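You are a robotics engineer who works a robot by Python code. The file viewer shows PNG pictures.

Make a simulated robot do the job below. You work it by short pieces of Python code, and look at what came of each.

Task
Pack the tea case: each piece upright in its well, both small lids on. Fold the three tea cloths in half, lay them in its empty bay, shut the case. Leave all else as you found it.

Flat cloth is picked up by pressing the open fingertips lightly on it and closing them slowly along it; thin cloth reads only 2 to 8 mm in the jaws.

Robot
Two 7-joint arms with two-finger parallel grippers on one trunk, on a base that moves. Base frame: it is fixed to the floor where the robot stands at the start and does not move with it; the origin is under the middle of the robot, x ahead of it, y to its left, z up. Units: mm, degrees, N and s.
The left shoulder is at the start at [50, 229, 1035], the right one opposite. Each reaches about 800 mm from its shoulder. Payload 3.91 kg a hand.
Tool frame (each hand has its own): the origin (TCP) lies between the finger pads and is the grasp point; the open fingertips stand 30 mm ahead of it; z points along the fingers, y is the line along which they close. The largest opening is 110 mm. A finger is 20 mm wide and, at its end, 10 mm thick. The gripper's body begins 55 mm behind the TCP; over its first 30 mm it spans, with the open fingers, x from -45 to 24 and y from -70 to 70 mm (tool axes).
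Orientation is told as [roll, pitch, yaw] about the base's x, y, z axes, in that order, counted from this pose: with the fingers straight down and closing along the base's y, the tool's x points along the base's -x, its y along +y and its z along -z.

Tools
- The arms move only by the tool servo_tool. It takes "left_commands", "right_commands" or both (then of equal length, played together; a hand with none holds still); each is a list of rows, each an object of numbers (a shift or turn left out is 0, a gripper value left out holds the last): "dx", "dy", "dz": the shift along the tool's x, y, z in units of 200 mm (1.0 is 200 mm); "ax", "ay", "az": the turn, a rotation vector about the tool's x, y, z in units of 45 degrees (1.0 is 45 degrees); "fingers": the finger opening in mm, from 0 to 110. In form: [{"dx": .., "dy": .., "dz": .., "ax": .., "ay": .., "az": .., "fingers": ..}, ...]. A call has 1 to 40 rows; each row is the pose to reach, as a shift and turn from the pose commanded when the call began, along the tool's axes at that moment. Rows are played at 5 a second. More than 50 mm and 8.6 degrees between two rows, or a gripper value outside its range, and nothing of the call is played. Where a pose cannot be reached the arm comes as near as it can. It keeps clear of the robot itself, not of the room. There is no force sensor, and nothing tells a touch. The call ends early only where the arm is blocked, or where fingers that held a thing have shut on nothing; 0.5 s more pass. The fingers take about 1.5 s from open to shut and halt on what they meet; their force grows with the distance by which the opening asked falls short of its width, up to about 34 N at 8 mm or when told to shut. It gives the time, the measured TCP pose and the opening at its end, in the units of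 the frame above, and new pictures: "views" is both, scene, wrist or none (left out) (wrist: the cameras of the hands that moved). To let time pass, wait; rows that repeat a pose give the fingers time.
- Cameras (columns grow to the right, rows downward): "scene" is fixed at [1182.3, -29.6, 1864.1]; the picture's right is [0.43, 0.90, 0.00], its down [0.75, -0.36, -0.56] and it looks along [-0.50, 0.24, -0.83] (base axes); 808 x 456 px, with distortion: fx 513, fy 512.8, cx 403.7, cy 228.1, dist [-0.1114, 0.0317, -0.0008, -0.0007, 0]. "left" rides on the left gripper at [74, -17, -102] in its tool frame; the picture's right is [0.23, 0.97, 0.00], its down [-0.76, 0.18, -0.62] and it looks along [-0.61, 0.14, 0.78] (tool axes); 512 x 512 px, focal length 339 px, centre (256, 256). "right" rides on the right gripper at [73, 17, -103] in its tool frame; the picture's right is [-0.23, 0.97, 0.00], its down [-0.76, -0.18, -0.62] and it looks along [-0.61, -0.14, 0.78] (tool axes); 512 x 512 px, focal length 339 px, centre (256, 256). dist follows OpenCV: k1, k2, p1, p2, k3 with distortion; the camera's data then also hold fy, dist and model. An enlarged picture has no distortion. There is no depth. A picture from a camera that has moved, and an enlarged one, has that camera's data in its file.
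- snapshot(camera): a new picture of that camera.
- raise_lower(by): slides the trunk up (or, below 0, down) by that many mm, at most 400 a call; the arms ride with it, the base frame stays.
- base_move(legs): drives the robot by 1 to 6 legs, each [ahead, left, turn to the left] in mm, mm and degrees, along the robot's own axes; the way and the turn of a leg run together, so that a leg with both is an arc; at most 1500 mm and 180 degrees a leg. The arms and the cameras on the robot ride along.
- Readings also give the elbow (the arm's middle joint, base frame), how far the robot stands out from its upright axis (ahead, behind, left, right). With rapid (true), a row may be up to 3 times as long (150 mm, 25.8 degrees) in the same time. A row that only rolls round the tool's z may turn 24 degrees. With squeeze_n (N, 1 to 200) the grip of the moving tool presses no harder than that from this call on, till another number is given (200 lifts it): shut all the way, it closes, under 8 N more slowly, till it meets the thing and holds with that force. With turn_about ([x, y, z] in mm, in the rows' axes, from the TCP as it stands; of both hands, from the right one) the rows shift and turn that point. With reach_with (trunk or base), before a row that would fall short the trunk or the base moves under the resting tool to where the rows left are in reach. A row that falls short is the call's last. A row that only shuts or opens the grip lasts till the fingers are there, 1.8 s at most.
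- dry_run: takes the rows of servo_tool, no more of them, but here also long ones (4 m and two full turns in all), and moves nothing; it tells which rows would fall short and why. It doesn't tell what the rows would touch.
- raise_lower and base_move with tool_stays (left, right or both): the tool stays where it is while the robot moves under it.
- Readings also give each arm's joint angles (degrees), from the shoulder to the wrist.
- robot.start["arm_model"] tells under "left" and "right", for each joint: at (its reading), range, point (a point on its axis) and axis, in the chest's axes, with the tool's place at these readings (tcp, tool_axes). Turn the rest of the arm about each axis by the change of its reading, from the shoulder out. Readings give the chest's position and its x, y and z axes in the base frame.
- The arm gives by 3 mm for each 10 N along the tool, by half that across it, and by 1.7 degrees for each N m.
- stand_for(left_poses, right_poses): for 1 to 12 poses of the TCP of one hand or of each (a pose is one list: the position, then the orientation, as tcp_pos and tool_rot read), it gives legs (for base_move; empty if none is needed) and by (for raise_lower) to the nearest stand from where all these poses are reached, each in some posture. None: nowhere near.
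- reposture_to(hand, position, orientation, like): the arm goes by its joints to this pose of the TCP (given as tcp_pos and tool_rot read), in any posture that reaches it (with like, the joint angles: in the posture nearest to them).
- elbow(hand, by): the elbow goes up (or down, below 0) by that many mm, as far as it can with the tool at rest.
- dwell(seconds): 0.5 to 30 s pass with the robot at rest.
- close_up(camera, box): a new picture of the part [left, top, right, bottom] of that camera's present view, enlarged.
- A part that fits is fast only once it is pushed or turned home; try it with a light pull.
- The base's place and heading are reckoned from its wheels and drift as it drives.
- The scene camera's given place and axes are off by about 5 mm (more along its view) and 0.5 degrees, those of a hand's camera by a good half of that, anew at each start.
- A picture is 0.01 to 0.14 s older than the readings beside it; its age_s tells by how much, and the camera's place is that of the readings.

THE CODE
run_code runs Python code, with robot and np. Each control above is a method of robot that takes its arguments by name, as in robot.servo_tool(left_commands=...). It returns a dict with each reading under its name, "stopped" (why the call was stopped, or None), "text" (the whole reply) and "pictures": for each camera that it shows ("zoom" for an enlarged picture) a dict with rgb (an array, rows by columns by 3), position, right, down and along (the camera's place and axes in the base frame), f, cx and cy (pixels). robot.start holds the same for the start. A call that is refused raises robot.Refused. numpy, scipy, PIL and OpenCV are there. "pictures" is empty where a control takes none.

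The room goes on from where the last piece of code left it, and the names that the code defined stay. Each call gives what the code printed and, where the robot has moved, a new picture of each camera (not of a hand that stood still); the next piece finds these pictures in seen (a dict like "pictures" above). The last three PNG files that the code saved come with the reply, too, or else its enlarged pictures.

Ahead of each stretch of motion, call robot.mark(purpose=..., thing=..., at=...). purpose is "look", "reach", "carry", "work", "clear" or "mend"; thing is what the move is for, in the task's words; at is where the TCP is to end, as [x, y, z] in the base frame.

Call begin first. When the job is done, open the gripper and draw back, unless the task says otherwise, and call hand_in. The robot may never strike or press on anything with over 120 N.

Request:
begin()

```text
The code runs in /workdir/runs/start0.
clock: 0.0
left_tcp_pos: [379.0, 253.2, 1201.4]
left_tool_rot: [0.2, -0.4, 0.4]
left_gripper_width: 110.0
left_joint angles: [-19.4, 142.7, 52.8, 82.7, 138.9, -110.1, 36.2]
left_elbow: [147.0, 404.0, 1273.0]
right_tcp_pos: [405.8, -82.9, 1234.6]
right_tool_rot: [0.1, -0.1, 0.5]
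right_gripper_width: 110.0
right_joint angles: [157.9, 6.4, -132.5, 60.5, -21.3, 107.2, -142.8]
right_elbow: [179.1, -249.0, 1317.0]
trunk travel left (down, up): [-255.0, 248.0]
robot x, y, heading: [2.2, -1.5, -0.0]
stands out: [460.0, 300.0, 480.0, 320.0]
chest position: [0.1, 0.3, 1035.3]
chest axes: [[1.0, 0.0, 0.0], [0.0, 1.0, 0.0], [0.0, 0.0, 1.0]]
at 0 s; pictures: scene, right, left
```

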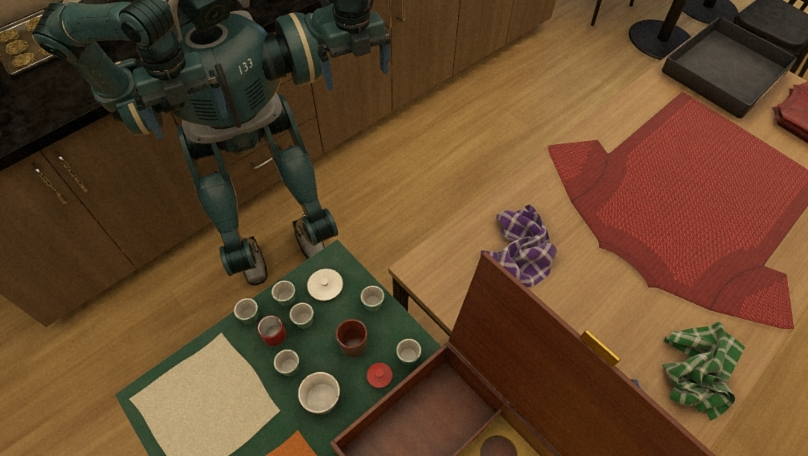

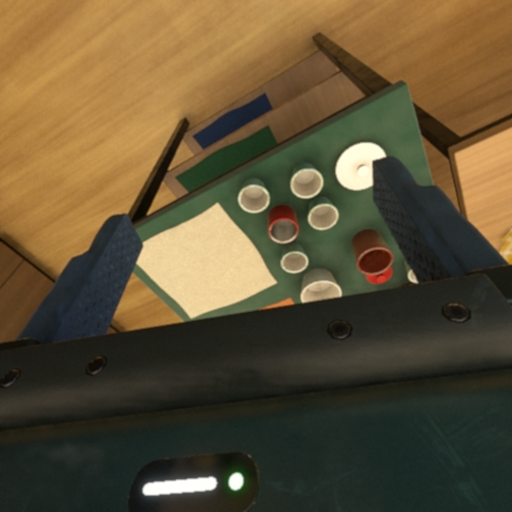

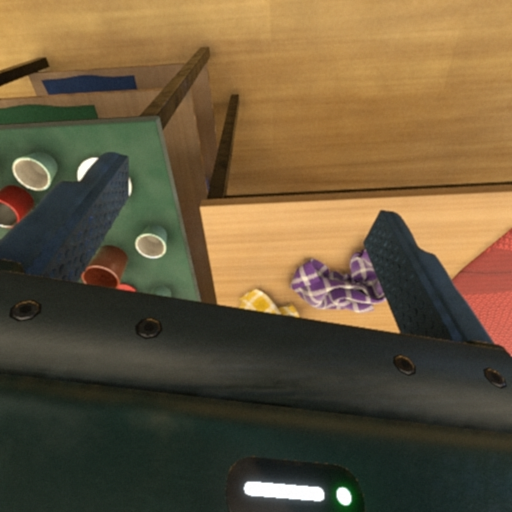

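```python
print(robot.start.keys())
for k,v in robot.start.items():
    if k!='pictures': print(k, v if k!='text' else '')
for k,p in robot.start['pictures'].items():
    print(k,{a:b for a,b in p.items() if a!='rgb'})
z=robot.close_up(camera='scene',box=[100,220,500,456])
print(z['text'])
z=robot.close_up(camera='scene',box=[320,220,730,456])
z=robot.close_up(camera='right',box=[120,20,460,330])
```

```text
dict_keys(['stopped', 'text', 'clock', 'left_tcp_pos', 'left_tool_rot', 'left_gripper_width', 'left_joint angles', 'left_elbow', 'right_tcp_pos', 'right_tool_rot', 'right_gripper_width', 'right_joint angles', 'right_elbow', 'trunk travel left (down, up)', 'robot x, y, heading', 'stands out', 'chest position', 'chest axes', 'pictures', 'arm_model'])
stopped None
text 
clock 0.0
left_tcp_pos [379.0, 253.2, 1201.4]
left_tool_rot [0.2, -0.4, 0.4]
left_gripper_width 110.0
left_joint angles [-19.4, 142.7, 52.8, 82.7, 138.9, -110.1, 36.2]
left_elbow [147.0, 404.0, 1273.0]
right_tcp_pos [405.8, -82.9, 1234.6]
right_tool_rot [0.1, -0.1, 0.5]
right_gripper_width 110.0
right_joint angles [157.9, 6.4, -132.5, 60.5, -21.3, 107.2, -142.8]
right_elbow [179.1, -249.0, 1317.0]
trunk travel left (down, up) [-255.0, 248.0]
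robot x, y, heading [2.2, -1.5, -0.0]
stands out [460.0, 300.0, 480.0, 320.0]
chest position [0.1, 0.3, 1035.3]
chest axes [[1.0, 0.0, 0.0], [0.0, 1.0, 0.0], [0.0, 0.0, 1.0]]
arm_model {'left': {'at': [-19.43, 142.66, 52.84, 82.69, 138.91, -110.14, 36.25], 'range': [[-66.0, 170.0], [-23.0, 147.0], [-147.0, 147.0], [2.0, 144.0], [-164.0, 164.0], [-115.0, 115.0], [-172.0, 172.0]], 'point': [[50.0, 164.6, 0.0], [50.0, 229.0, 0.0], [74.6, 285.4, 69.7], [146.6, 404.4, 237.5], [222.8, 365.1, 285.2], [377.4, 252.6, 356.2], [377.9, 252.8, 301.2]], 'axis': [[0.0, -1.0, 0.0], [0.9431, 0.0, -0.3326], [-0.2645, -0.6066, -0.7498], [0.6297, 0.4802, -0.6106], [-0.7582, 0.5512, -0.3483], [-0.5859, -0.8104, -0.0072], [-0.0077, -0.0033, 1.0]], 'slides': [False, False, False, False, False, False, False], 'tcp': [378.9, 253.3, 166.2], 'tool_axes': [[-0.9999, -0.0066, -0.0077], [-0.0066, 1.0, 0.0033], [0.0077, 0.0033, -1.0]]}, 'right': {'at': [157.9, 6.39, -132.47, 60.49, -21.26, 107.25, -142.78], 'range': [[-66.0, 170.0], [-23.0, 147.0], [-147.0, 147.0], [2.0, 144.0], [-164.0, 164.0], [-115.0, 115.0], [-172.0, 172.0]], 'point': [[50.0, -164.6, 0.0], [50.0, -229.0, 0.0], [84.8, -239.4, 85.6], [179.0, -248.8, 281.9], [251.6, -202.0, 328.3], [405.7, -83.1, 389.2], [405.8, -83.0, 334.2]], 'axis': [[0.0, -1.0, 0.0], [0.9265, 0.0, -0.3762], [0.3739, -0.1113, 0.9208], [-0.6551, 0.671, 0.3472], [0.7555, 0.5831, 0.2986], [-0.6113, 0.7914, 0.0012], [0.001, 0.0023, -1.0]], 'slides': [False, False, False, False, False, False, False], 'tcp': [405.9, -82.6, 199.2], 'tool_axes': [[-1.0, -0.008, -0.001], [-0.008, 1.0, 0.0023], [0.001, 0.0023, -1.0]]}}
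scene {'position': array([1182.3,  -29.6, 1864.1]), 'right': array([0.4301, 0.9028, 0.    ]), 'down': array([ 0.7484, -0.3566, -0.5593]), 'along': array([-0.5049,  0.2406, -0.829 ]), 'f': 513.0, 'cx': 403.7, 'cy': 228.1, 'fy': 512.8, 'dist': array([-0.1114,  0.0317, -0.0008, -0.0007,  0.    ]), 'model': 'radial', 'age_s': 0.023}
right {'position': array([ 331.7,  -66.1, 1337. ]), 'right': array([0.2195, 0.9756, 0.0023]), 'down': array([ 0.7628, -0.1731,  0.6231]), 'along': array([ 0.6083, -0.135 , -0.7822]), 'f': 338.6, 'cx': 256.0, 'cy': 256.0, 'age_s': 0.038}
left {'position': array([ 304.1,  235.6, 1302.8]), 'right': array([-0.2332,  0.9724,  0.0017]), 'down': array([0.7561, 0.1802, 0.6291]), 'along': array([ 0.6114,  0.1479, -0.7773]), 'f': 338.6, 'cx': 256.0, 'cy': 256.0, 'age_s': 0.028}
1.82 times; it has an f, cx and cy of its own
at 0 s; pictures: 002_zoom.png, 003_zoom.png, 004_zoom.png
```

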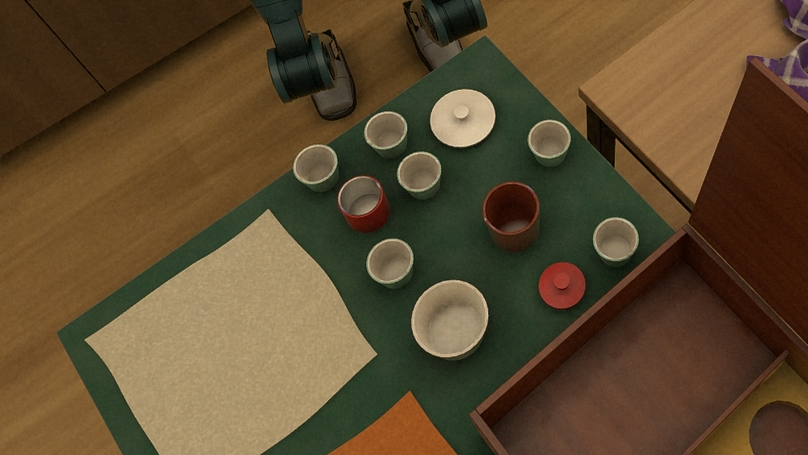

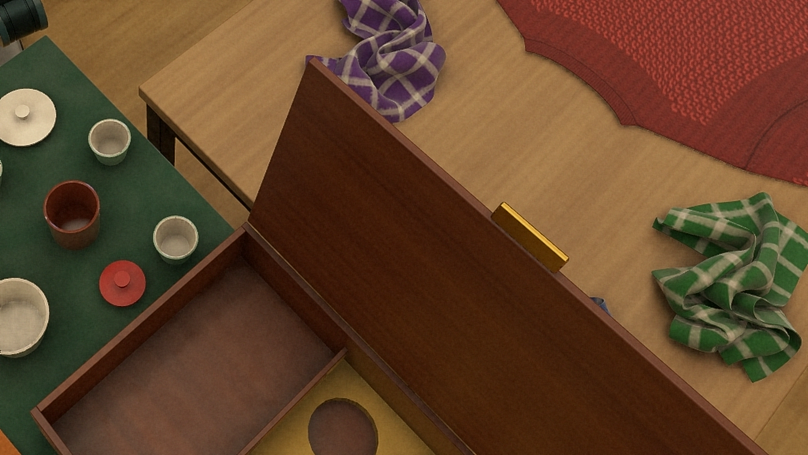

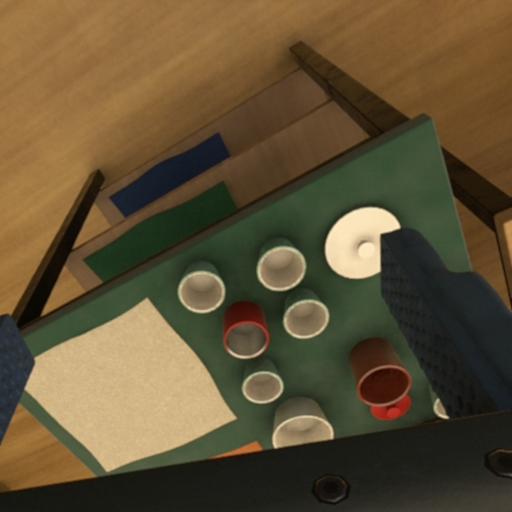

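```python
import cv2
from PIL import Image, ImageDraw
from scipy.spatial.transform import Rotation as Rot
np.set_printoptions(precision=1, suppress=True, linewidth=160)
def ray(p,u,v):
    fy=p.get('fy',p['f'])
    if 'dist' in p and p['dist'] is not None and np.any(np.array(p['dist'])!=0):
        K=np.array([[p['f'],0,p['cx']],[0,fy,p['cy']],[0,0,1.]])
        x,y=cv2.undistortPointsIter(np.array([[[u,v]]],float),K,np.array(p['dist'],float),None,None,(cv2.TERM_CRITERIA_COUNT|cv2.TERM_CRITERIA_EPS,50,1e-9))[0,0]
    else:
        x=(u-p['cx'])/p['f']; y=(v-p['cy'])/fy
    d=x*np.array(p['right'])+y*np.array(p['down'])+np.array(p['along'])
    return np.array(p['position'],float), d/np.linalg.norm(d)
def onz(p,u,v,z):
    o,d=ray(p,u,v); return o+d*(z-o[2])/d[2]
def proj(p,X):
    X=np.atleast_2d(np.array(X,float))-np.array(p['position'])
    x=X@np.array(p['right']); y=X@np.array(p['down']); w=X@np.array(p['along'])
    x=x/w;y=y/w
    if 'dist' in p and p['dist'] is not None:
        k1,k2,p1,p2,k3=p['dist']; r2=x*x+y*y; rad=1+k1*r2+k2*r2*r2+k3*r2**3
        x,y=x*rad+2*p1*x*y+p2*(r2+2*x*x), y*rad+p1*(r2+2*y*y)+2*p2*x*y
    return np.stack([p['f']*x+p['cx'],p.get('fy',p['f'])*y+p['cy']],1)
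def tri(*obs):
    A=np.zeros((3,3));b=np.zeros(3);R=[]
    for p,u,v in obs:
        o,d=ray(p,u,v);M=np.eye(3)-np.outer(d,d);A+=M;b+=M@o;R.append((o,M))
    X=np.linalg.solve(A,b)
    return X,[round(float(np.linalg.norm(M@(X-o))),1) for o,M in R]
S0=robot.start['pictures']
zs=robot.close_up(camera='scene',box=[100,220,500,456])['pictures']['zoom']
zc=robot.close_up(camera='scene',box=[320,220,730,456])['pictures']['zoom']
zr=robot.close_up(camera='right',box=[120,20,460,330])['pictures']['zoom']
print({a:b for a,b in zs.items() if a!='rgb'})
print('table corner', tri((zs,486,37),(zr,431,118),(S0['left'],159,119)))
print('cloth c1', tri((zs,269,209),(zr,148,297)))
print('cloth c2', tri((zs,377,353),(zr,236,418)))
print('orange', tri((zs,411,391),(zr,257,442)))
print('cup a', tri((zs,316,164),(zr,202,292)))
print('cup b', tri((zs,386,131),(zr,281,269),(S0['left'],32,173)))
print('cup c', tri((zs,419,172),(zr,306,318)))
print('cup d', tri((zs,390,260),(zr,262,387)))
print('cup e', tri((zs,549,140),(S0['left'],151,245)))
print('caddy', tri((zs,362,198),(zr,246,340)))
print('brown', tri((zs,512,208),(zr,383,386)))
print('white knob', tri((zs,461,111),(zr,366,249)))
print('red knob', tri((zs,562,280),(zr,394,412)))
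print('other table', tri((zs,580,91),(S0['left'],201,205)))
```

```text
{'position': array([1182.3,  -29.6, 1864.1]), 'right': array([0.4, 0.9, 0. ]), 'down': array([ 0.7, -0.4, -0.6]), 'along': array([-0.5,  0.2, -0.8]), 'f': 933.8, 'cx': 606.5, 'cy': 14.9, 'age_s': 0.023}
table corner (array([489.7, 126.4, 785.5]), [8.3, 1.4, 7.1])
cloth c1 (array([ 614.4, -204. ,  798.8]), [5.7, 5.7])
cloth c2 (array([ 832. , -137.4,  799.4]), [6.1, 6.1])
orange (array([ 886.3, -116. ,  800.4]), [6.5, 6.5])
cup a (array([ 601.7, -133.6,  836.6]), [4.7, 4.7])
cup b (array([595.5, -42. , 832.3]), [7.4, 2.3, 5.3])
cup c (array([662.5, -25. , 834.2]), [5.4, 5.4])
cup d (array([752.2, -90. , 835.9]), [5.3, 5.3])
cup e (array([691.5, 134.3, 831.2]), [7.3, 7.3])
caddy (array([670.7, -96.4, 843.9]), [4.6, 4.6])
brown (array([762.9,  55.1, 859.7]), [4.5, 4.5])
white knob (array([598.7,  49.1, 820.3]), [4.3, 4.3])
red knob (array([850.1,  78.4, 819.2]), [6.2, 6.2])
other table (array([620.4, 206.8, 784.4]), [6.9, 6.9])
at 0 s; pictures: 005_zoom.png, 006_zoom.png, 007_zoom.png
```

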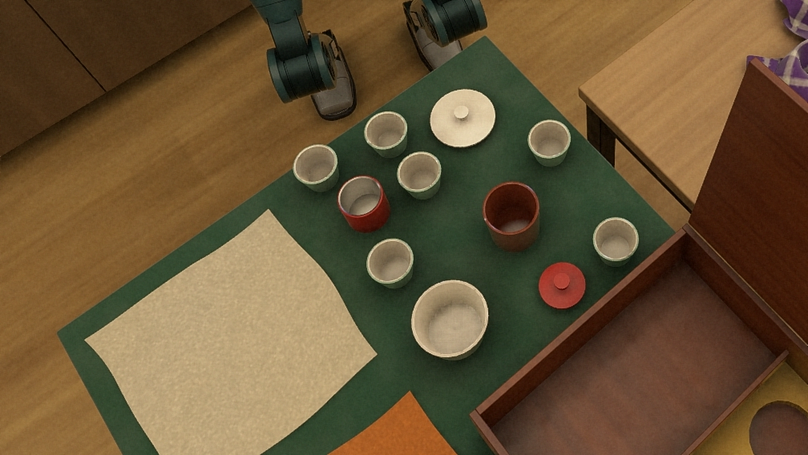

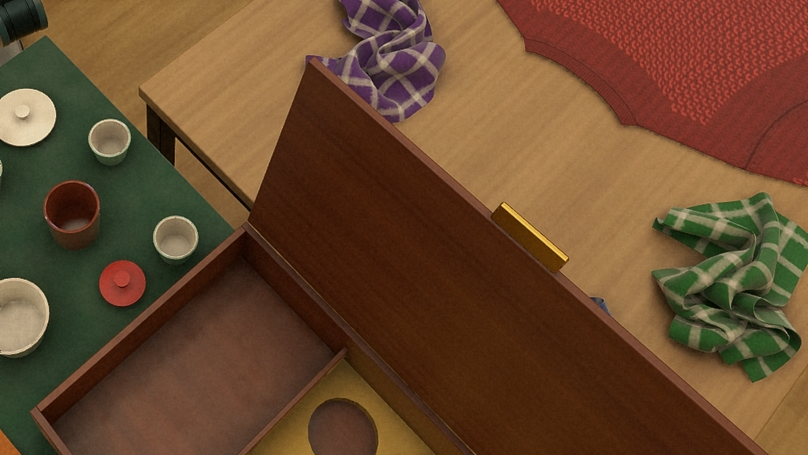

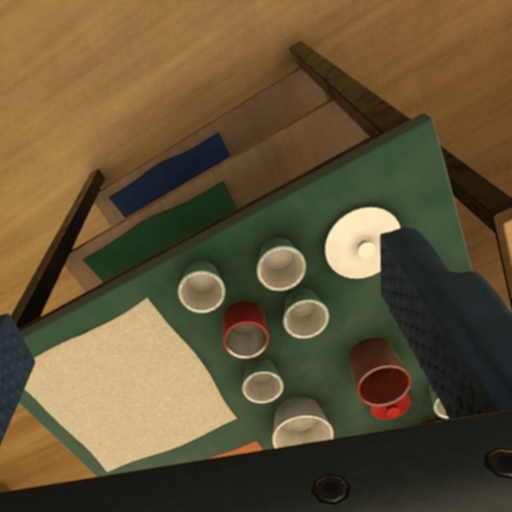

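```python
def ortho(p,z,x0,x1,y0,y1,s=1.0,grid=100,name=None):
    # picture: right = +x, up = +y
    W=int((x1-x0)*s);H=int((y1-y0)*s)
    xs=x0+(np.arange(W)+.5)/s; ys=y1-(np.arange(H)+.5)/s
    XX,YY=np.meshgrid(xs,ys)
    P=np.stack([XX.ravel(),YY.ravel(),np.full(XX.size,z)],1)
    uv=proj(p,P).astype(np.float32)
    w=(P-np.array(p['position']))@np.array(p['along'])
    d=(P-np.array(p['position'])); ang=w/np.linalg.norm(d,axis=1)
    uv[ang<0.55]=-10
    im=cv2.remap(np.ascontiguousarray(p['rgb']),uv[:,0].reshape(H,W)-0.0,uv[:,1].reshape(H,W)-0.0,cv2.INTER_CUBIC)
    I=Image.fromarray(im);D=ImageDraw.Draw(I,'RGBA')
    if grid:
        for x in range(int(np.ceil(x0/grid)*grid),int(x1),grid):
            D.line([((x-x0)*s,0),((x-x0)*s,H)],fill=(255,255,255,70));D.text(((x-x0)*s+2,2),str(x),fill=(255,255,0))
        for y in range(int(np.ceil(y0/grid)*grid),int(y1),grid):
            D.line([(0,(y1-y)*s),(W,(y1-y)*s)],fill=(255,255,255,70));D.text((2,(y1-y)*s+2),str(y),fill=(255,255,0))
    if name: I.save(name)
    return I
ortho(S0['scene'],792,200,1700,-800,700,0.65,name='o1.png')
ortho(S0['scene'],0,-1000,1700,-1600,1400,0.35,grid=200,name='o2.png')
for n,uv in dict(c1=(486,37),c2=(57,334),e=(122,455),e2=(680,232)).items(): print(n,onz(zs,*uv,792))
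```

```text
c1 [491.5 117.6 792. ]
c2 [ 654.5 -463.1  792. ]
e [ 814.  -418.1  792. ]
e2 [850.2 226.1 792. ]
at 0 s; pictures: o1.png, o2.png
```

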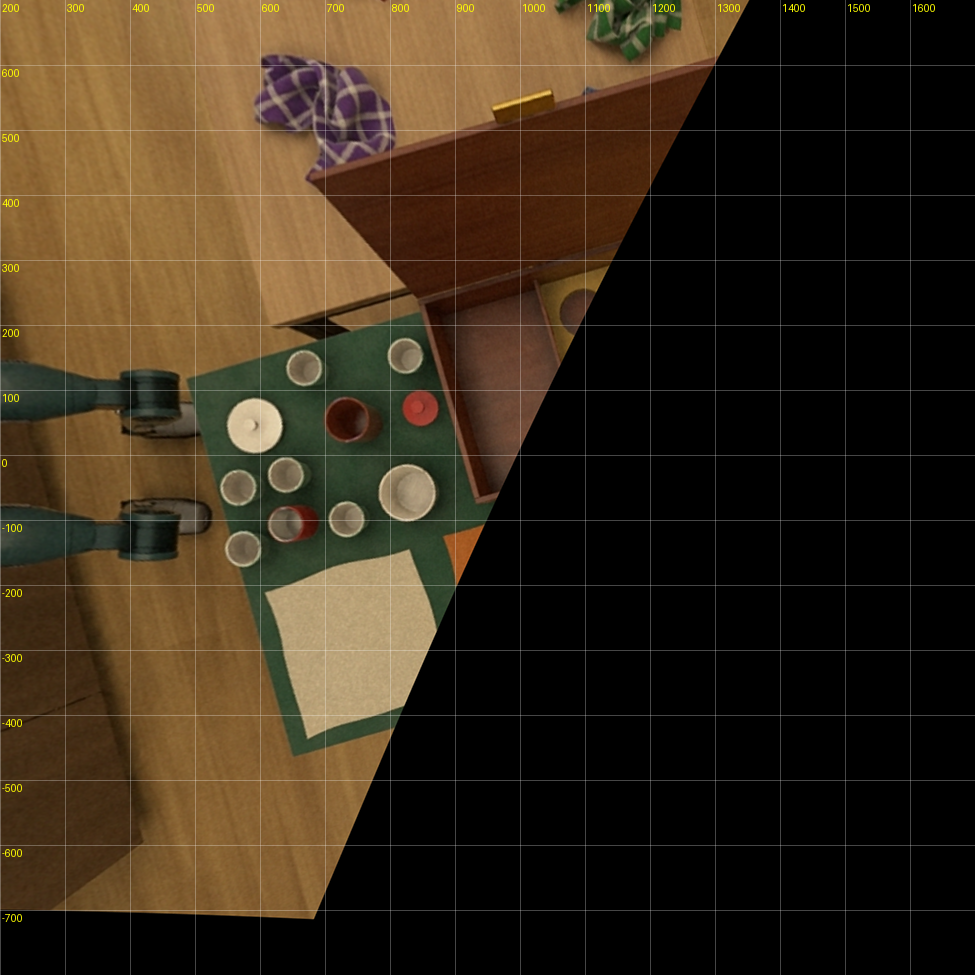

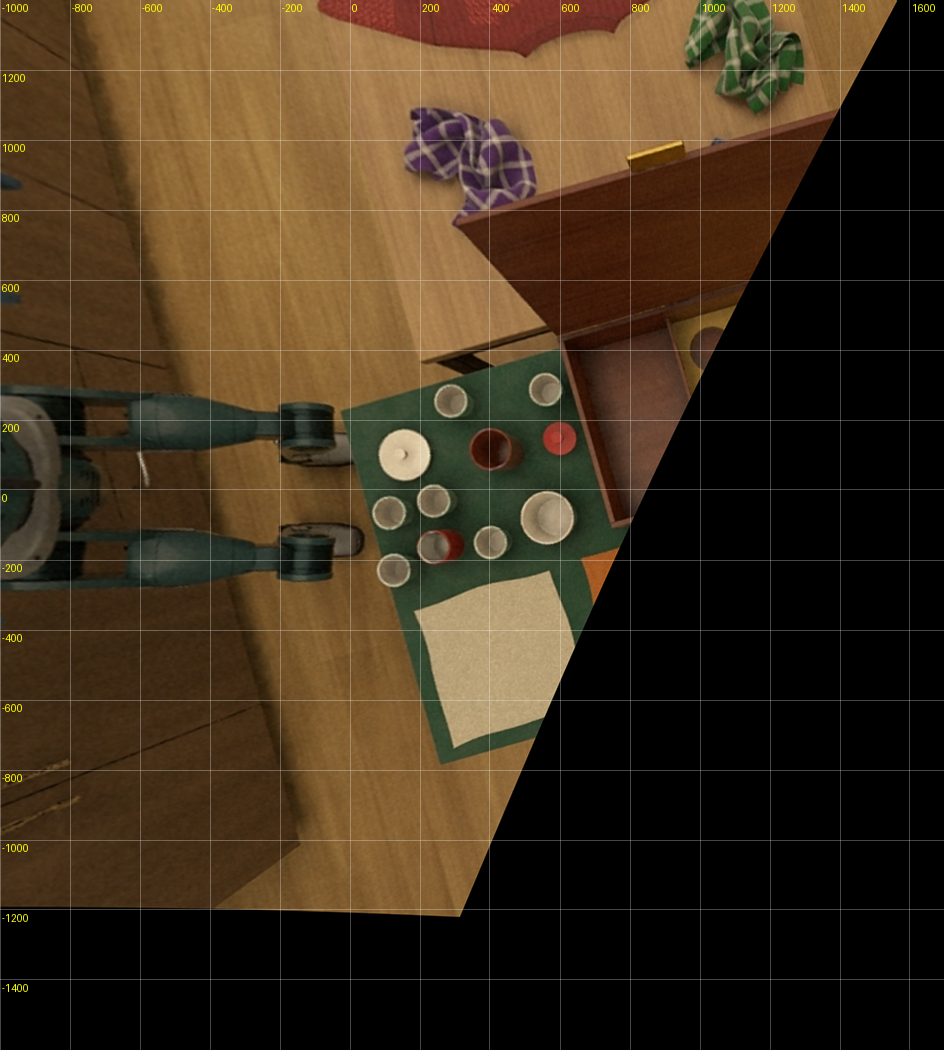

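```python
ortho(S0['right'],0,-600,2200,-2200,600,0.35,grid=200,name='o1.png')
z=robot.close_up(camera='right',box=[0,150,220,370])['pictures']['zoom']
Image.fromarray(z['rgb']).save('o2.png')
z=robot.close_up(camera='scene',box=[0,0,404,340])['pictures']['zoom']
Image.fromarray(z['rgb']).save('o3.png')
for uv in [(0,236),(55,282),(113,327),(186,120),(318,35),(0,0),(0,120)]: print(uv,onz(S0['right'],*uv,0),onz(S0['right'],*uv,780))
```

```text
(0, 236) [  978.9 -1470.9     0. ] [ 601.3 -651.4  780. ]
(55, 282) [ 1306.8 -1388.      0. ] [ 737.9 -616.8  780. ]
(113, 327) [ 1715.9 -1261.3     0. ] [ 908.4 -564.   780. ]
(186, 120) [ 663.8 -411.9    0. ] [ 470.  -210.2  780. ]
(318, 35) [501.1 110.1   0. ] [402.3   7.3 780. ]
(0, 0) [ 188.6 -856.3    0. ] [ 272.1 -395.3  780. ]
(0, 120) [  507.5 -1104.3     0. ] [ 404.9 -498.6  780. ]
at 0 s; pictures: o1.png, o2.png, o3.png
```

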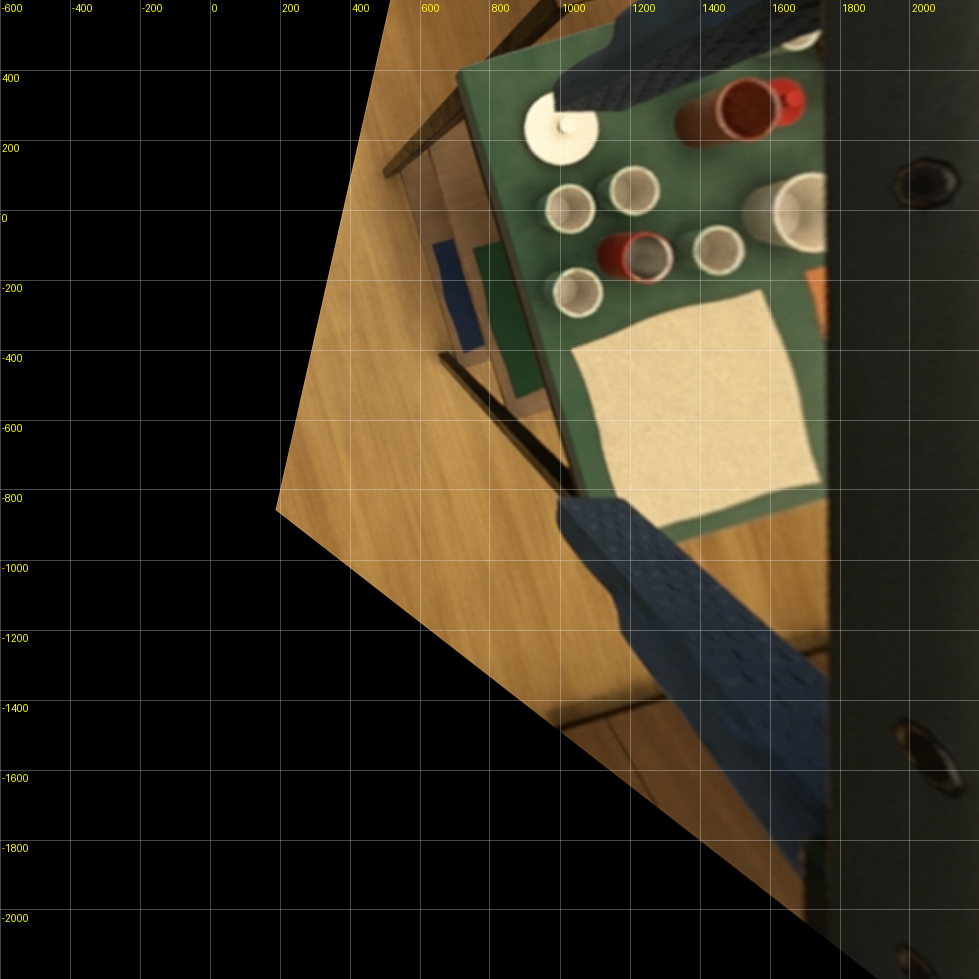

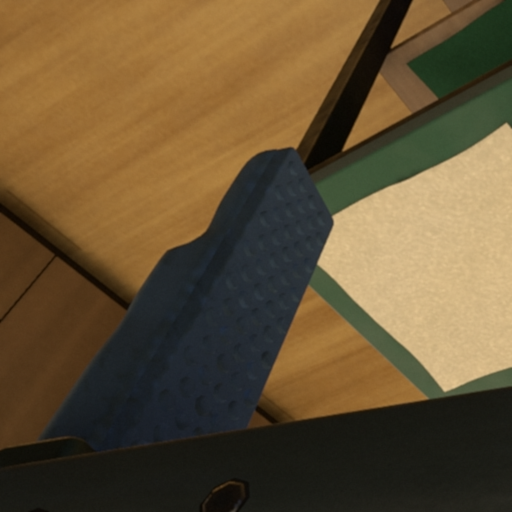

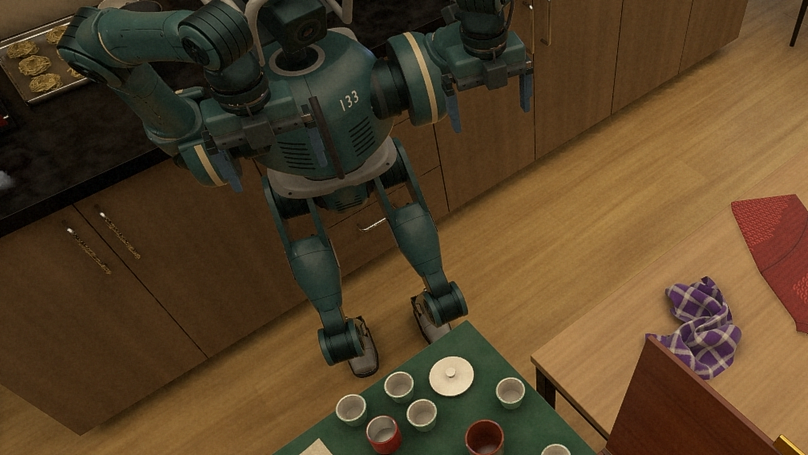

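```python
c1=onz(zs,486,37,792); c2=onz(zs,57,334,792)
Vd=(c1-c2)[:2]; Vd/=np.linalg.norm(Vd); Ud=np.array([Vd[1],-Vd[0]]); O=c2[:2].copy()
print(np.degrees(np.arctan2(Ud[1],Ud[0])))
def T(X): X=np.array(X,float); return np.array([(X[:2]-O)@Ud,(X[:2]-O)@Vd]+([X[2]] if len(X)>2 else []))
for n,uv,zz in [('a',(316,164),834),('b',(386,131),834),('c',(419,172),834),('d',(390,260),834),('e',(549,140),834),('f',(616,239),834),('caddy',(362,198),844),('brown',(512,208),860),('bowl',(450,318),845),('wl',(461,111),820),('rl',(562,280),819),('cl1',(269,209),794),('cl2',(377,353),794),('cl3',(85,341),794),('or',(411,391),794)]:
    print(n,T(onz(zs,*uv,zz)))
for zz in (850,865,880):
    print(zz,[T(onz(zc,*uv,zz)) for uv in [(31,411),(246,224),(346,350),(474,455)]])
for zz in (795,800,810): print('floor',zz,T(onz(zc,246,258,zz)),T(onz(zc,50,428,zz)))
for zz in (1100,1130,1160,1190):
    print(zz,[T(onz(zc,*uv,zz)) for uv in [(314,58),(503,203),(568,259),(767,455)]])
for zz in (820,835,850): print('well',zz,T(onz(zc,343,430,zz)))
print('robot',T([0,0]), 'counter',T([-430,0]),T([-150,-1010]),'counter2',T([979,-1471]),T([1716,-1261]))
```

```text
15.674015313885157
a [ 35.1 327.2 834. ]
b [ 53.4 415.2 834. ]
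c [125.1 414.4 834. ]
d [192.7 327.9 834. ]
e [194.6 558.1 834. ]
f [342.3 536.6 834. ]
caddy [113.5 344.3 844. ]
brown [244.1 465.1 860. ]
bowl [293.8 340.1 845. ]
wl [ 84.3 504.  820. ]
rl [334.1 462.4 819. ]
cl1 [ 26.3 255.  794. ]
cl2 [255.2 259.7 794. ]
cl3 [ 29.2  21.  794. ]
or [313.3 265.4 794. ]
850 [array([387.5, 298.5, 850. ]), array([387.8, 603.5, 850. ]), array([558.5, 586.2, 850. ]), array([712.1, 607.3, 850. ])]
865 [array([391.1, 298.1, 865. ]), array([391.3, 598.6, 865. ]), array([559.5, 581.6, 865. ]), array([710.8, 602.4, 865. ])]
880 [array([394.6, 297.8, 880. ]), array([394.8, 593.8, 880. ]), array([560.5, 577. , 880. ]), array([709.5, 597.5, 880. ])]
floor 795 [405.3 592.1 795. ] [401.8 304.9 795. ]
floor 800 [406.3 590.6 800. ] [402.8 304.7 800. ]
floor 810 [408.4 587.7 810. ] [404.9 304.5 810. ]
1100 [array([ 368.6,  688.1, 1100. ]), array([ 580.4,  705.1, 1100. ]), array([ 647.6,  705.7, 1100. ]), array([ 835.9,  691.5, 1100. ])]
1130 [array([ 378.7,  671.9, 1130. ]), array([ 582.1,  688.2, 1130. ]), array([ 646.7,  688.8, 1130. ]), array([ 827.6,  675.1, 1130. ])]
1160 [array([ 388.8,  655.7, 1160. ]), array([ 583.9,  671.3, 1160. ]), array([ 645.8,  671.9, 1160. ]), array([ 819.4,  658.8, 1160. ])]
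1190 [array([ 398.9,  639.5, 1190. ]), array([ 585.7,  654.4, 1190. ]), array([ 644.9,  655. , 1190. ]), array([ 811.1,  642.4, 1190. ])]
well 820 [609.7 533.2 820. ]
well 835 [609.9 529.5 835. ]
well 850 [610.1 525.8 850. ]
robot [-505.   622.7] counter [-919.   738.9] [-922.3 -309.2] counter2 [   40.2 -1058.1] [  806.5 -1055. ]
at 0 s; pictures: none, as the robot has not moved
```

```python
z=robot.close_up(camera='scene',box=[120,0,420,300])['pictures']['zoom']
I=Image.fromarray(z['rgb']);D=ImageDraw.Draw(I)
for zz,col in [(0,'red'),(400,'yellow'),(792,'cyan')]:
    for x in (-200,-100,0,100,200):
        q=proj(z,[[x,-250,zz],[x,250,zz]]);D.line([tuple(q[0]),tuple(q[1])],fill=col);D.text(tuple(q[1]),f'{x}',fill=col)
I.resize((I.width*2,I.height*2)).save('o1.png')
AM=robot.start['arm_model']
def fk(hand,q):
    m=AM[hand];R=np.eye(3);t=np.zeros(3);pts=[];axs=[]
    for i in range(7):
        a=np.array(m['axis'][i]);a=a/np.linalg.norm(a);p=np.array(m['point'][i])
        pts.append(R@p+t);axs.append(R@a)
        Ri=Rot.from_rotvec(a*np.radians(q[i]-m['at'][i])).as_matrix()
        t=t+R@(p-Ri@p);R=R@Ri
    return R@np.array(m['tcp'])+t, R@np.array(m['tool_axes']).T, np.array(pts), np.array(axs)
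for h in ('left','right'):
    print(fk(h,[0,0,0,0,0,0,0])[:3])
R0=np.diag([-1.,1,-1])
def rpy2R(r): return Rot.from_euler('xyz',r,degrees=True).as_matrix()@R0
def R2rpy(R): return Rot.from_matrix(R@R0.T).as_euler('xyz',degrees=True)
print(np.round(rpy2R([0.2,-0.4,0.4]).T*1000), AM['left']['tool_axes'])
print(robot.stand_for(left_poses=[[850,0,850,0,0,0]]))
```

```text
(array([  50.,  229., -800.]), array([[-1.,  0.,  0.],
       [ 0.,  1., -0.],
       [-0., -0., -1.]]), array([[  50. ,  164.6,    0. ],
       [  50. ,  229. ,    0. ],
       [  50. ,  229. ,  -93. ],
       [  70. ,  229. , -310. ],
       [  50. ,  229. , -406.1],
       [  50. ,  228.9, -610. ],
       [  50. ,  228.9, -665. ]]))
(array([  50. , -228.9, -799.9]), array([[-1.,  0.,  0.],
       [ 0.,  1.,  0.],
       [ 0.,  0., -1.]]), array([[  50. , -164.6,    0. ],
       [  50. , -229. ,    0. ],
       [  50. , -229.1,  -93. ],
       [  70. , -229.2, -310. ],
       [  50. , -229.1, -406. ],
       [  50. , -229.1, -609.9],
       [  50. , -229. , -664.9]]))
[[-1000.    -7.    -7.]
 [   -7.  1000.     3.]
 [    7.     4. -1000.]] [[-0.9999, -0.0066, -0.0077], [-0.0066, 1.0, 0.0033], [0.0077, 0.0033, -1.0]]
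{'stopped': None, 'text': 'legs: [[225.0, -75.0, 0.0], [0.0, 0.0, -30.0]]\nby: 0.0', 'legs': [[225.0, -75.0, 0.0], [0.0, 0.0, -30.0]], 'by': 0.0, 'pictures': {}}
at 0 s; pictures: scene, o1.png
```

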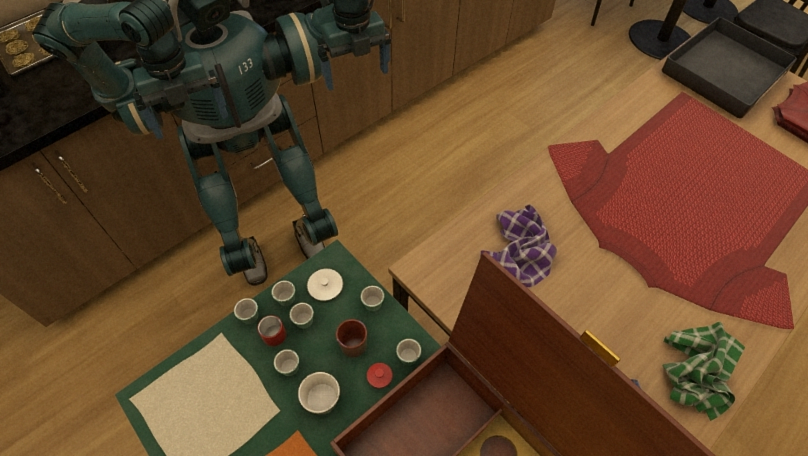

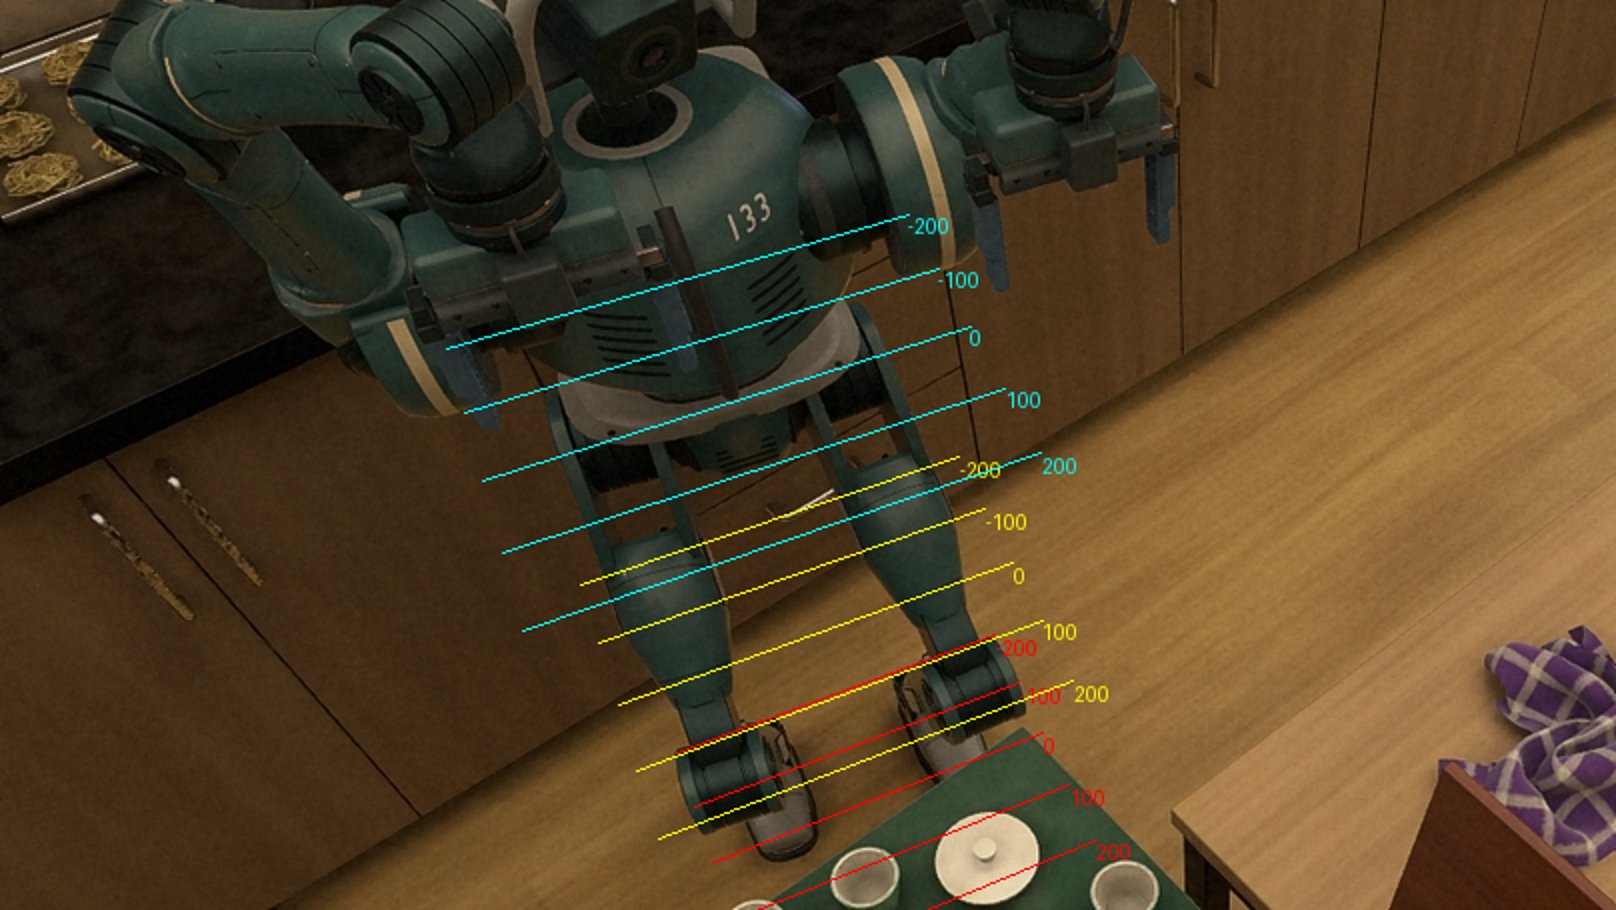

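```python
for n,uv in dict(upper=(67,263),lower=(97,203),leg=(98,172),upper_b=(333,99),lower_b=(301,70)).items():
    print(n,[T(onz(zr,*uv,zz)) for zz in (0,100,150,200,300,400,450,500)])
from scipy.optimize import least_squares
LO=np.array([r[0] for r in AM['left']['range']]);HI=np.array([r[1] for r in AM['left']['range']])
def ik(hand,p,R,q0,w=0.02):
    def res(q):
        pp,RR,_,_=fk(hand,q)
        return np.r_[pp-p,Rot.from_matrix(RR@R.T).as_rotvec()*300,w*(q-q0)]
    s=least_squares(res,np.clip(q0,LO+1,HI-1),bounds=(LO,HI))
    return s.x,np.linalg.norm(s.fun[:3]),np.linalg.norm(s.fun[3:6])/300*57.3
print(robot.dry_run(right_commands=[dict(dx=-1.2,dy=-0.7,dz=1.8)])['text'])
```

```text
upper [array([ 181.3, -179.3,    0. ]), array([ 152.6, -130.8,  100. ]), array([ 138.2, -106.6,  150. ]), array([123.8, -82.3, 200. ]), array([ 95. , -33.8, 300. ]), array([ 66.2,  14.8, 400. ]), array([ 51.8,  39. , 450. ]), array([ 37.4,  63.3, 500. ])]
lower [array([82. , -3.4,  0. ]), array([ 60.6,  32. , 100. ]), array([ 50. ,  49.7, 150. ]), array([ 39.3,  67.3, 200. ]), array([ 17.9, 102.7, 300. ]), array([ -3.4, 138.1, 400. ]), array([-14.1, 155.8, 450. ]), array([-24.8, 173.4, 500. ])]
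leg [array([18.7, 45.5,  0. ]), array([  2.1,  77.2, 100. ]), array([ -6.2,  93. , 150. ]), array([-14.5, 108.9, 200. ]), array([-31.1, 140.6, 300. ]), array([-47.8, 172.3, 400. ]), array([-56.1, 188.2, 450. ]), array([-64.4, 204. , 500. ])]
upper_b [array([144.7, 625.4,   0. ]), array([118.6, 613.7, 100. ]), array([105.6, 607.9, 150. ]), array([ 92.6, 602. , 200. ]), array([ 66.6, 590.4, 300. ]), array([ 40.5, 578.7, 400. ]), array([ 27.5, 572.9, 450. ]), array([ 14.5, 567.1, 500. ])]
lower_b [array([ 54.4, 581.3,   0. ]), array([ 35.1, 572.9, 100. ]), array([ 25.5, 568.7, 150. ]), array([ 15.9, 564.6, 200. ]), array([ -3.4, 556.2, 300. ]), array([-22.7, 547.8, 400. ]), array([-32.4, 543.7, 450. ]), array([-42. , 539.5, 500. ])]
every row is in reach
at 0 s; pictures: scene
```

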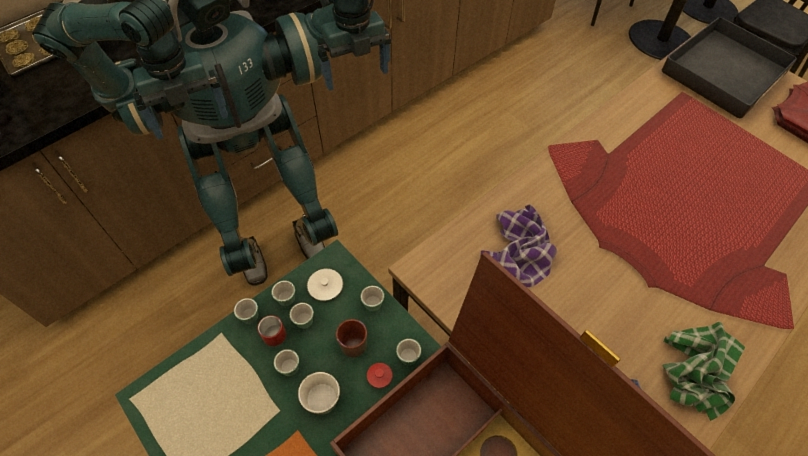

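```python
TH=np.degrees(np.arctan2(Ud[1],Ud[0]))
def Ti(u,v): return O+u*Ud+v*Vd
def leg(a,b):
    # constant twist from pose a to pose b (x,y,heading deg)
    th=np.radians(a[2]);d=np.array([b[0]-a[0],b[1]-a[1]]);c,s=np.cos(th),np.sin(th)
    l=np.array([c*d[0]+s*d[1],-s*d[0]+c*d[1]]);w=np.radians(b[2]-a[2])
    if abs(w)>1e-6:
        Vm=np.array([[np.sin(w),-(1-np.cos(w))],[1-np.cos(w),np.sin(w)]])/w;l=np.linalg.solve(Vm,l)
    return [float(l[0]),float(l[1]),float(b[2]-a[2])]
robot.mark(purpose='reach',thing='tea pieces',at=[900,-150,1320])
r=robot.raise_lower(by=120);print(r['text'])
K1=robot.close_up(camera='scene',box=[150,100,400,310])['pictures']['zoom'];K1pose=r['robot x, y, heading']
goal=[*Ti(-430,0),TH+5]
L=leg(r['robot x, y, heading'],goal);print(goal,L)
r=robot.base_move(legs=[L]);print(r['text'])
Image.fromarray(K1['rgb']).save('o1.png')
```

```text
clock: 2.0
left_tcp_pos: [379.0, 253.3, 1320.4]
left_tool_rot: [0.2, -0.4, 0.4]
left_gripper_width: 110.0
left_joint angles: [-19.5, 142.6, 52.8, 82.8, 138.9, -110.1, 36.3]
left_elbow: [147.0, 405.1, 1391.9]
right_tcp_pos: [406.1, -82.8, 1353.8]
right_tool_rot: [0.1, 0.0, 0.4]
right_gripper_width: 110.0
right_joint angles: [158.0, 6.4, -132.7, 60.5, -21.1, 107.2, -142.9]
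right_elbow: [179.1, -249.1, 1437.0]
trunk travel left (down, up): [-375.0, 128.0]
robot x, y, heading: [2.2, -1.5, -0.0]
stands out: [460.0, 300.0, 480.0, 320.0]
chest position: [0.0, -0.0, 1155.0]
chest axes: [[1.0, 0.0, -0.0002], [0.0, 1.0, 0.0], [0.0002, 0.0, 1.0]]
[np.float64(240.45033323297713), np.float64(-579.3038673904732), np.float64(20.674015313885157)] [131.41534971679266, -614.5050350474138, 20.674015313885157]
clock: 8.1
left_tcp_pos: [506.7, -217.8, 1321.0]
left_tool_rot: [0.2, -0.4, 21.3]
left_gripper_width: 110.0
left_joint angles: [-19.4, 142.7, 52.8, 82.7, 138.9, -110.1, 36.3]
left_elbow: [235.9, -160.2, 1391.9]
right_tcp_pos: [651.8, -521.9, 1354.6]
right_tool_rot: [0.1, -0.1, 21.4]
right_gripper_width: 110.0
right_joint angles: [158.0, 6.3, -132.6, 60.4, -21.1, 107.3, -142.9]
right_elbow: [498.9, -758.2, 1437.0]
trunk travel left (down, up): [-375.0, 128.0]
robot x, y, heading: [244.8, -588.4, 21.0]
stands out: [460.0, 300.0, 480.0, 320.0]
chest position: [243.2, -589.8, 1154.9]
chest axes: [[0.934, 0.3573, 0.0], [-0.3573, 0.934, -0.0004], [-0.0002, 0.0003, 1.0]]
at 8 s; pictures: scene, right, left, o1.png
```

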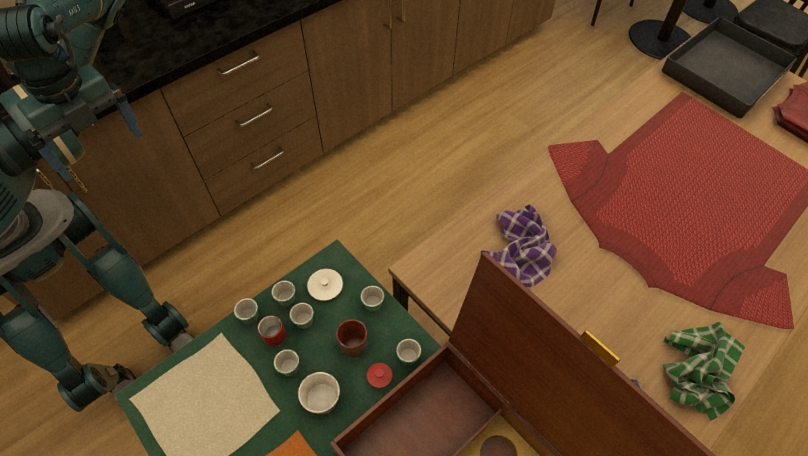

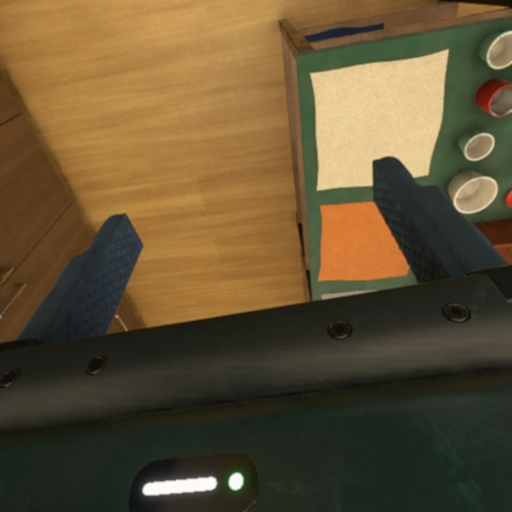

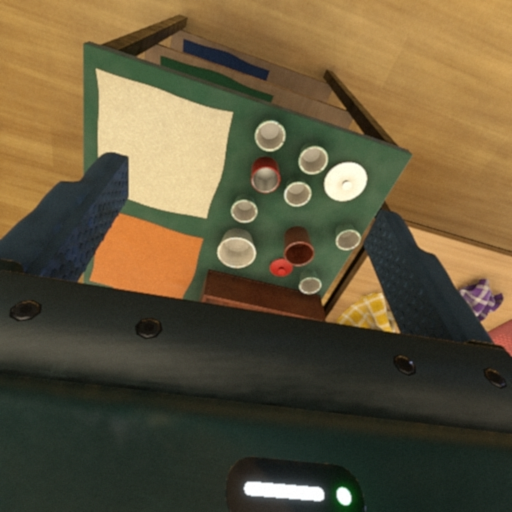

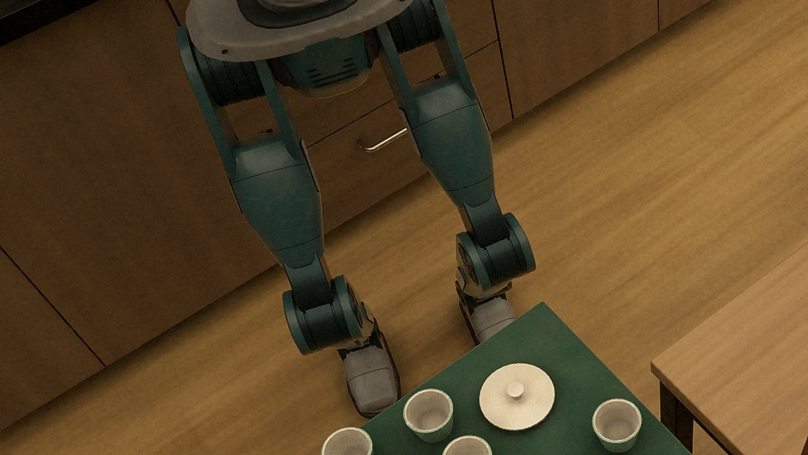

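```python
S1=dict(seen);K2pose=r['robot x, y, heading']
K2=robot.close_up(camera='scene',box=[0,200,260,456])['pictures']['zoom']
Image.fromarray(K2['rgb']).resize((K2['rgb'].shape[1]*2,K2['rgb'].shape[0]*2)).save('o2.png')
Image.fromarray(K1['rgb']).resize((K1['rgb'].shape[1]*2,K1['rgb'].shape[0]*2)).save('o1.png')
zl1=robot.close_up(camera='left',box=[190,90,410,310])['pictures']['zoom']
Image.fromarray(zl1['rgb']).resize((1024,1024)).save('o3.png')
```

```text
at 8 s; pictures: o2.png, o1.png, o3.png
```

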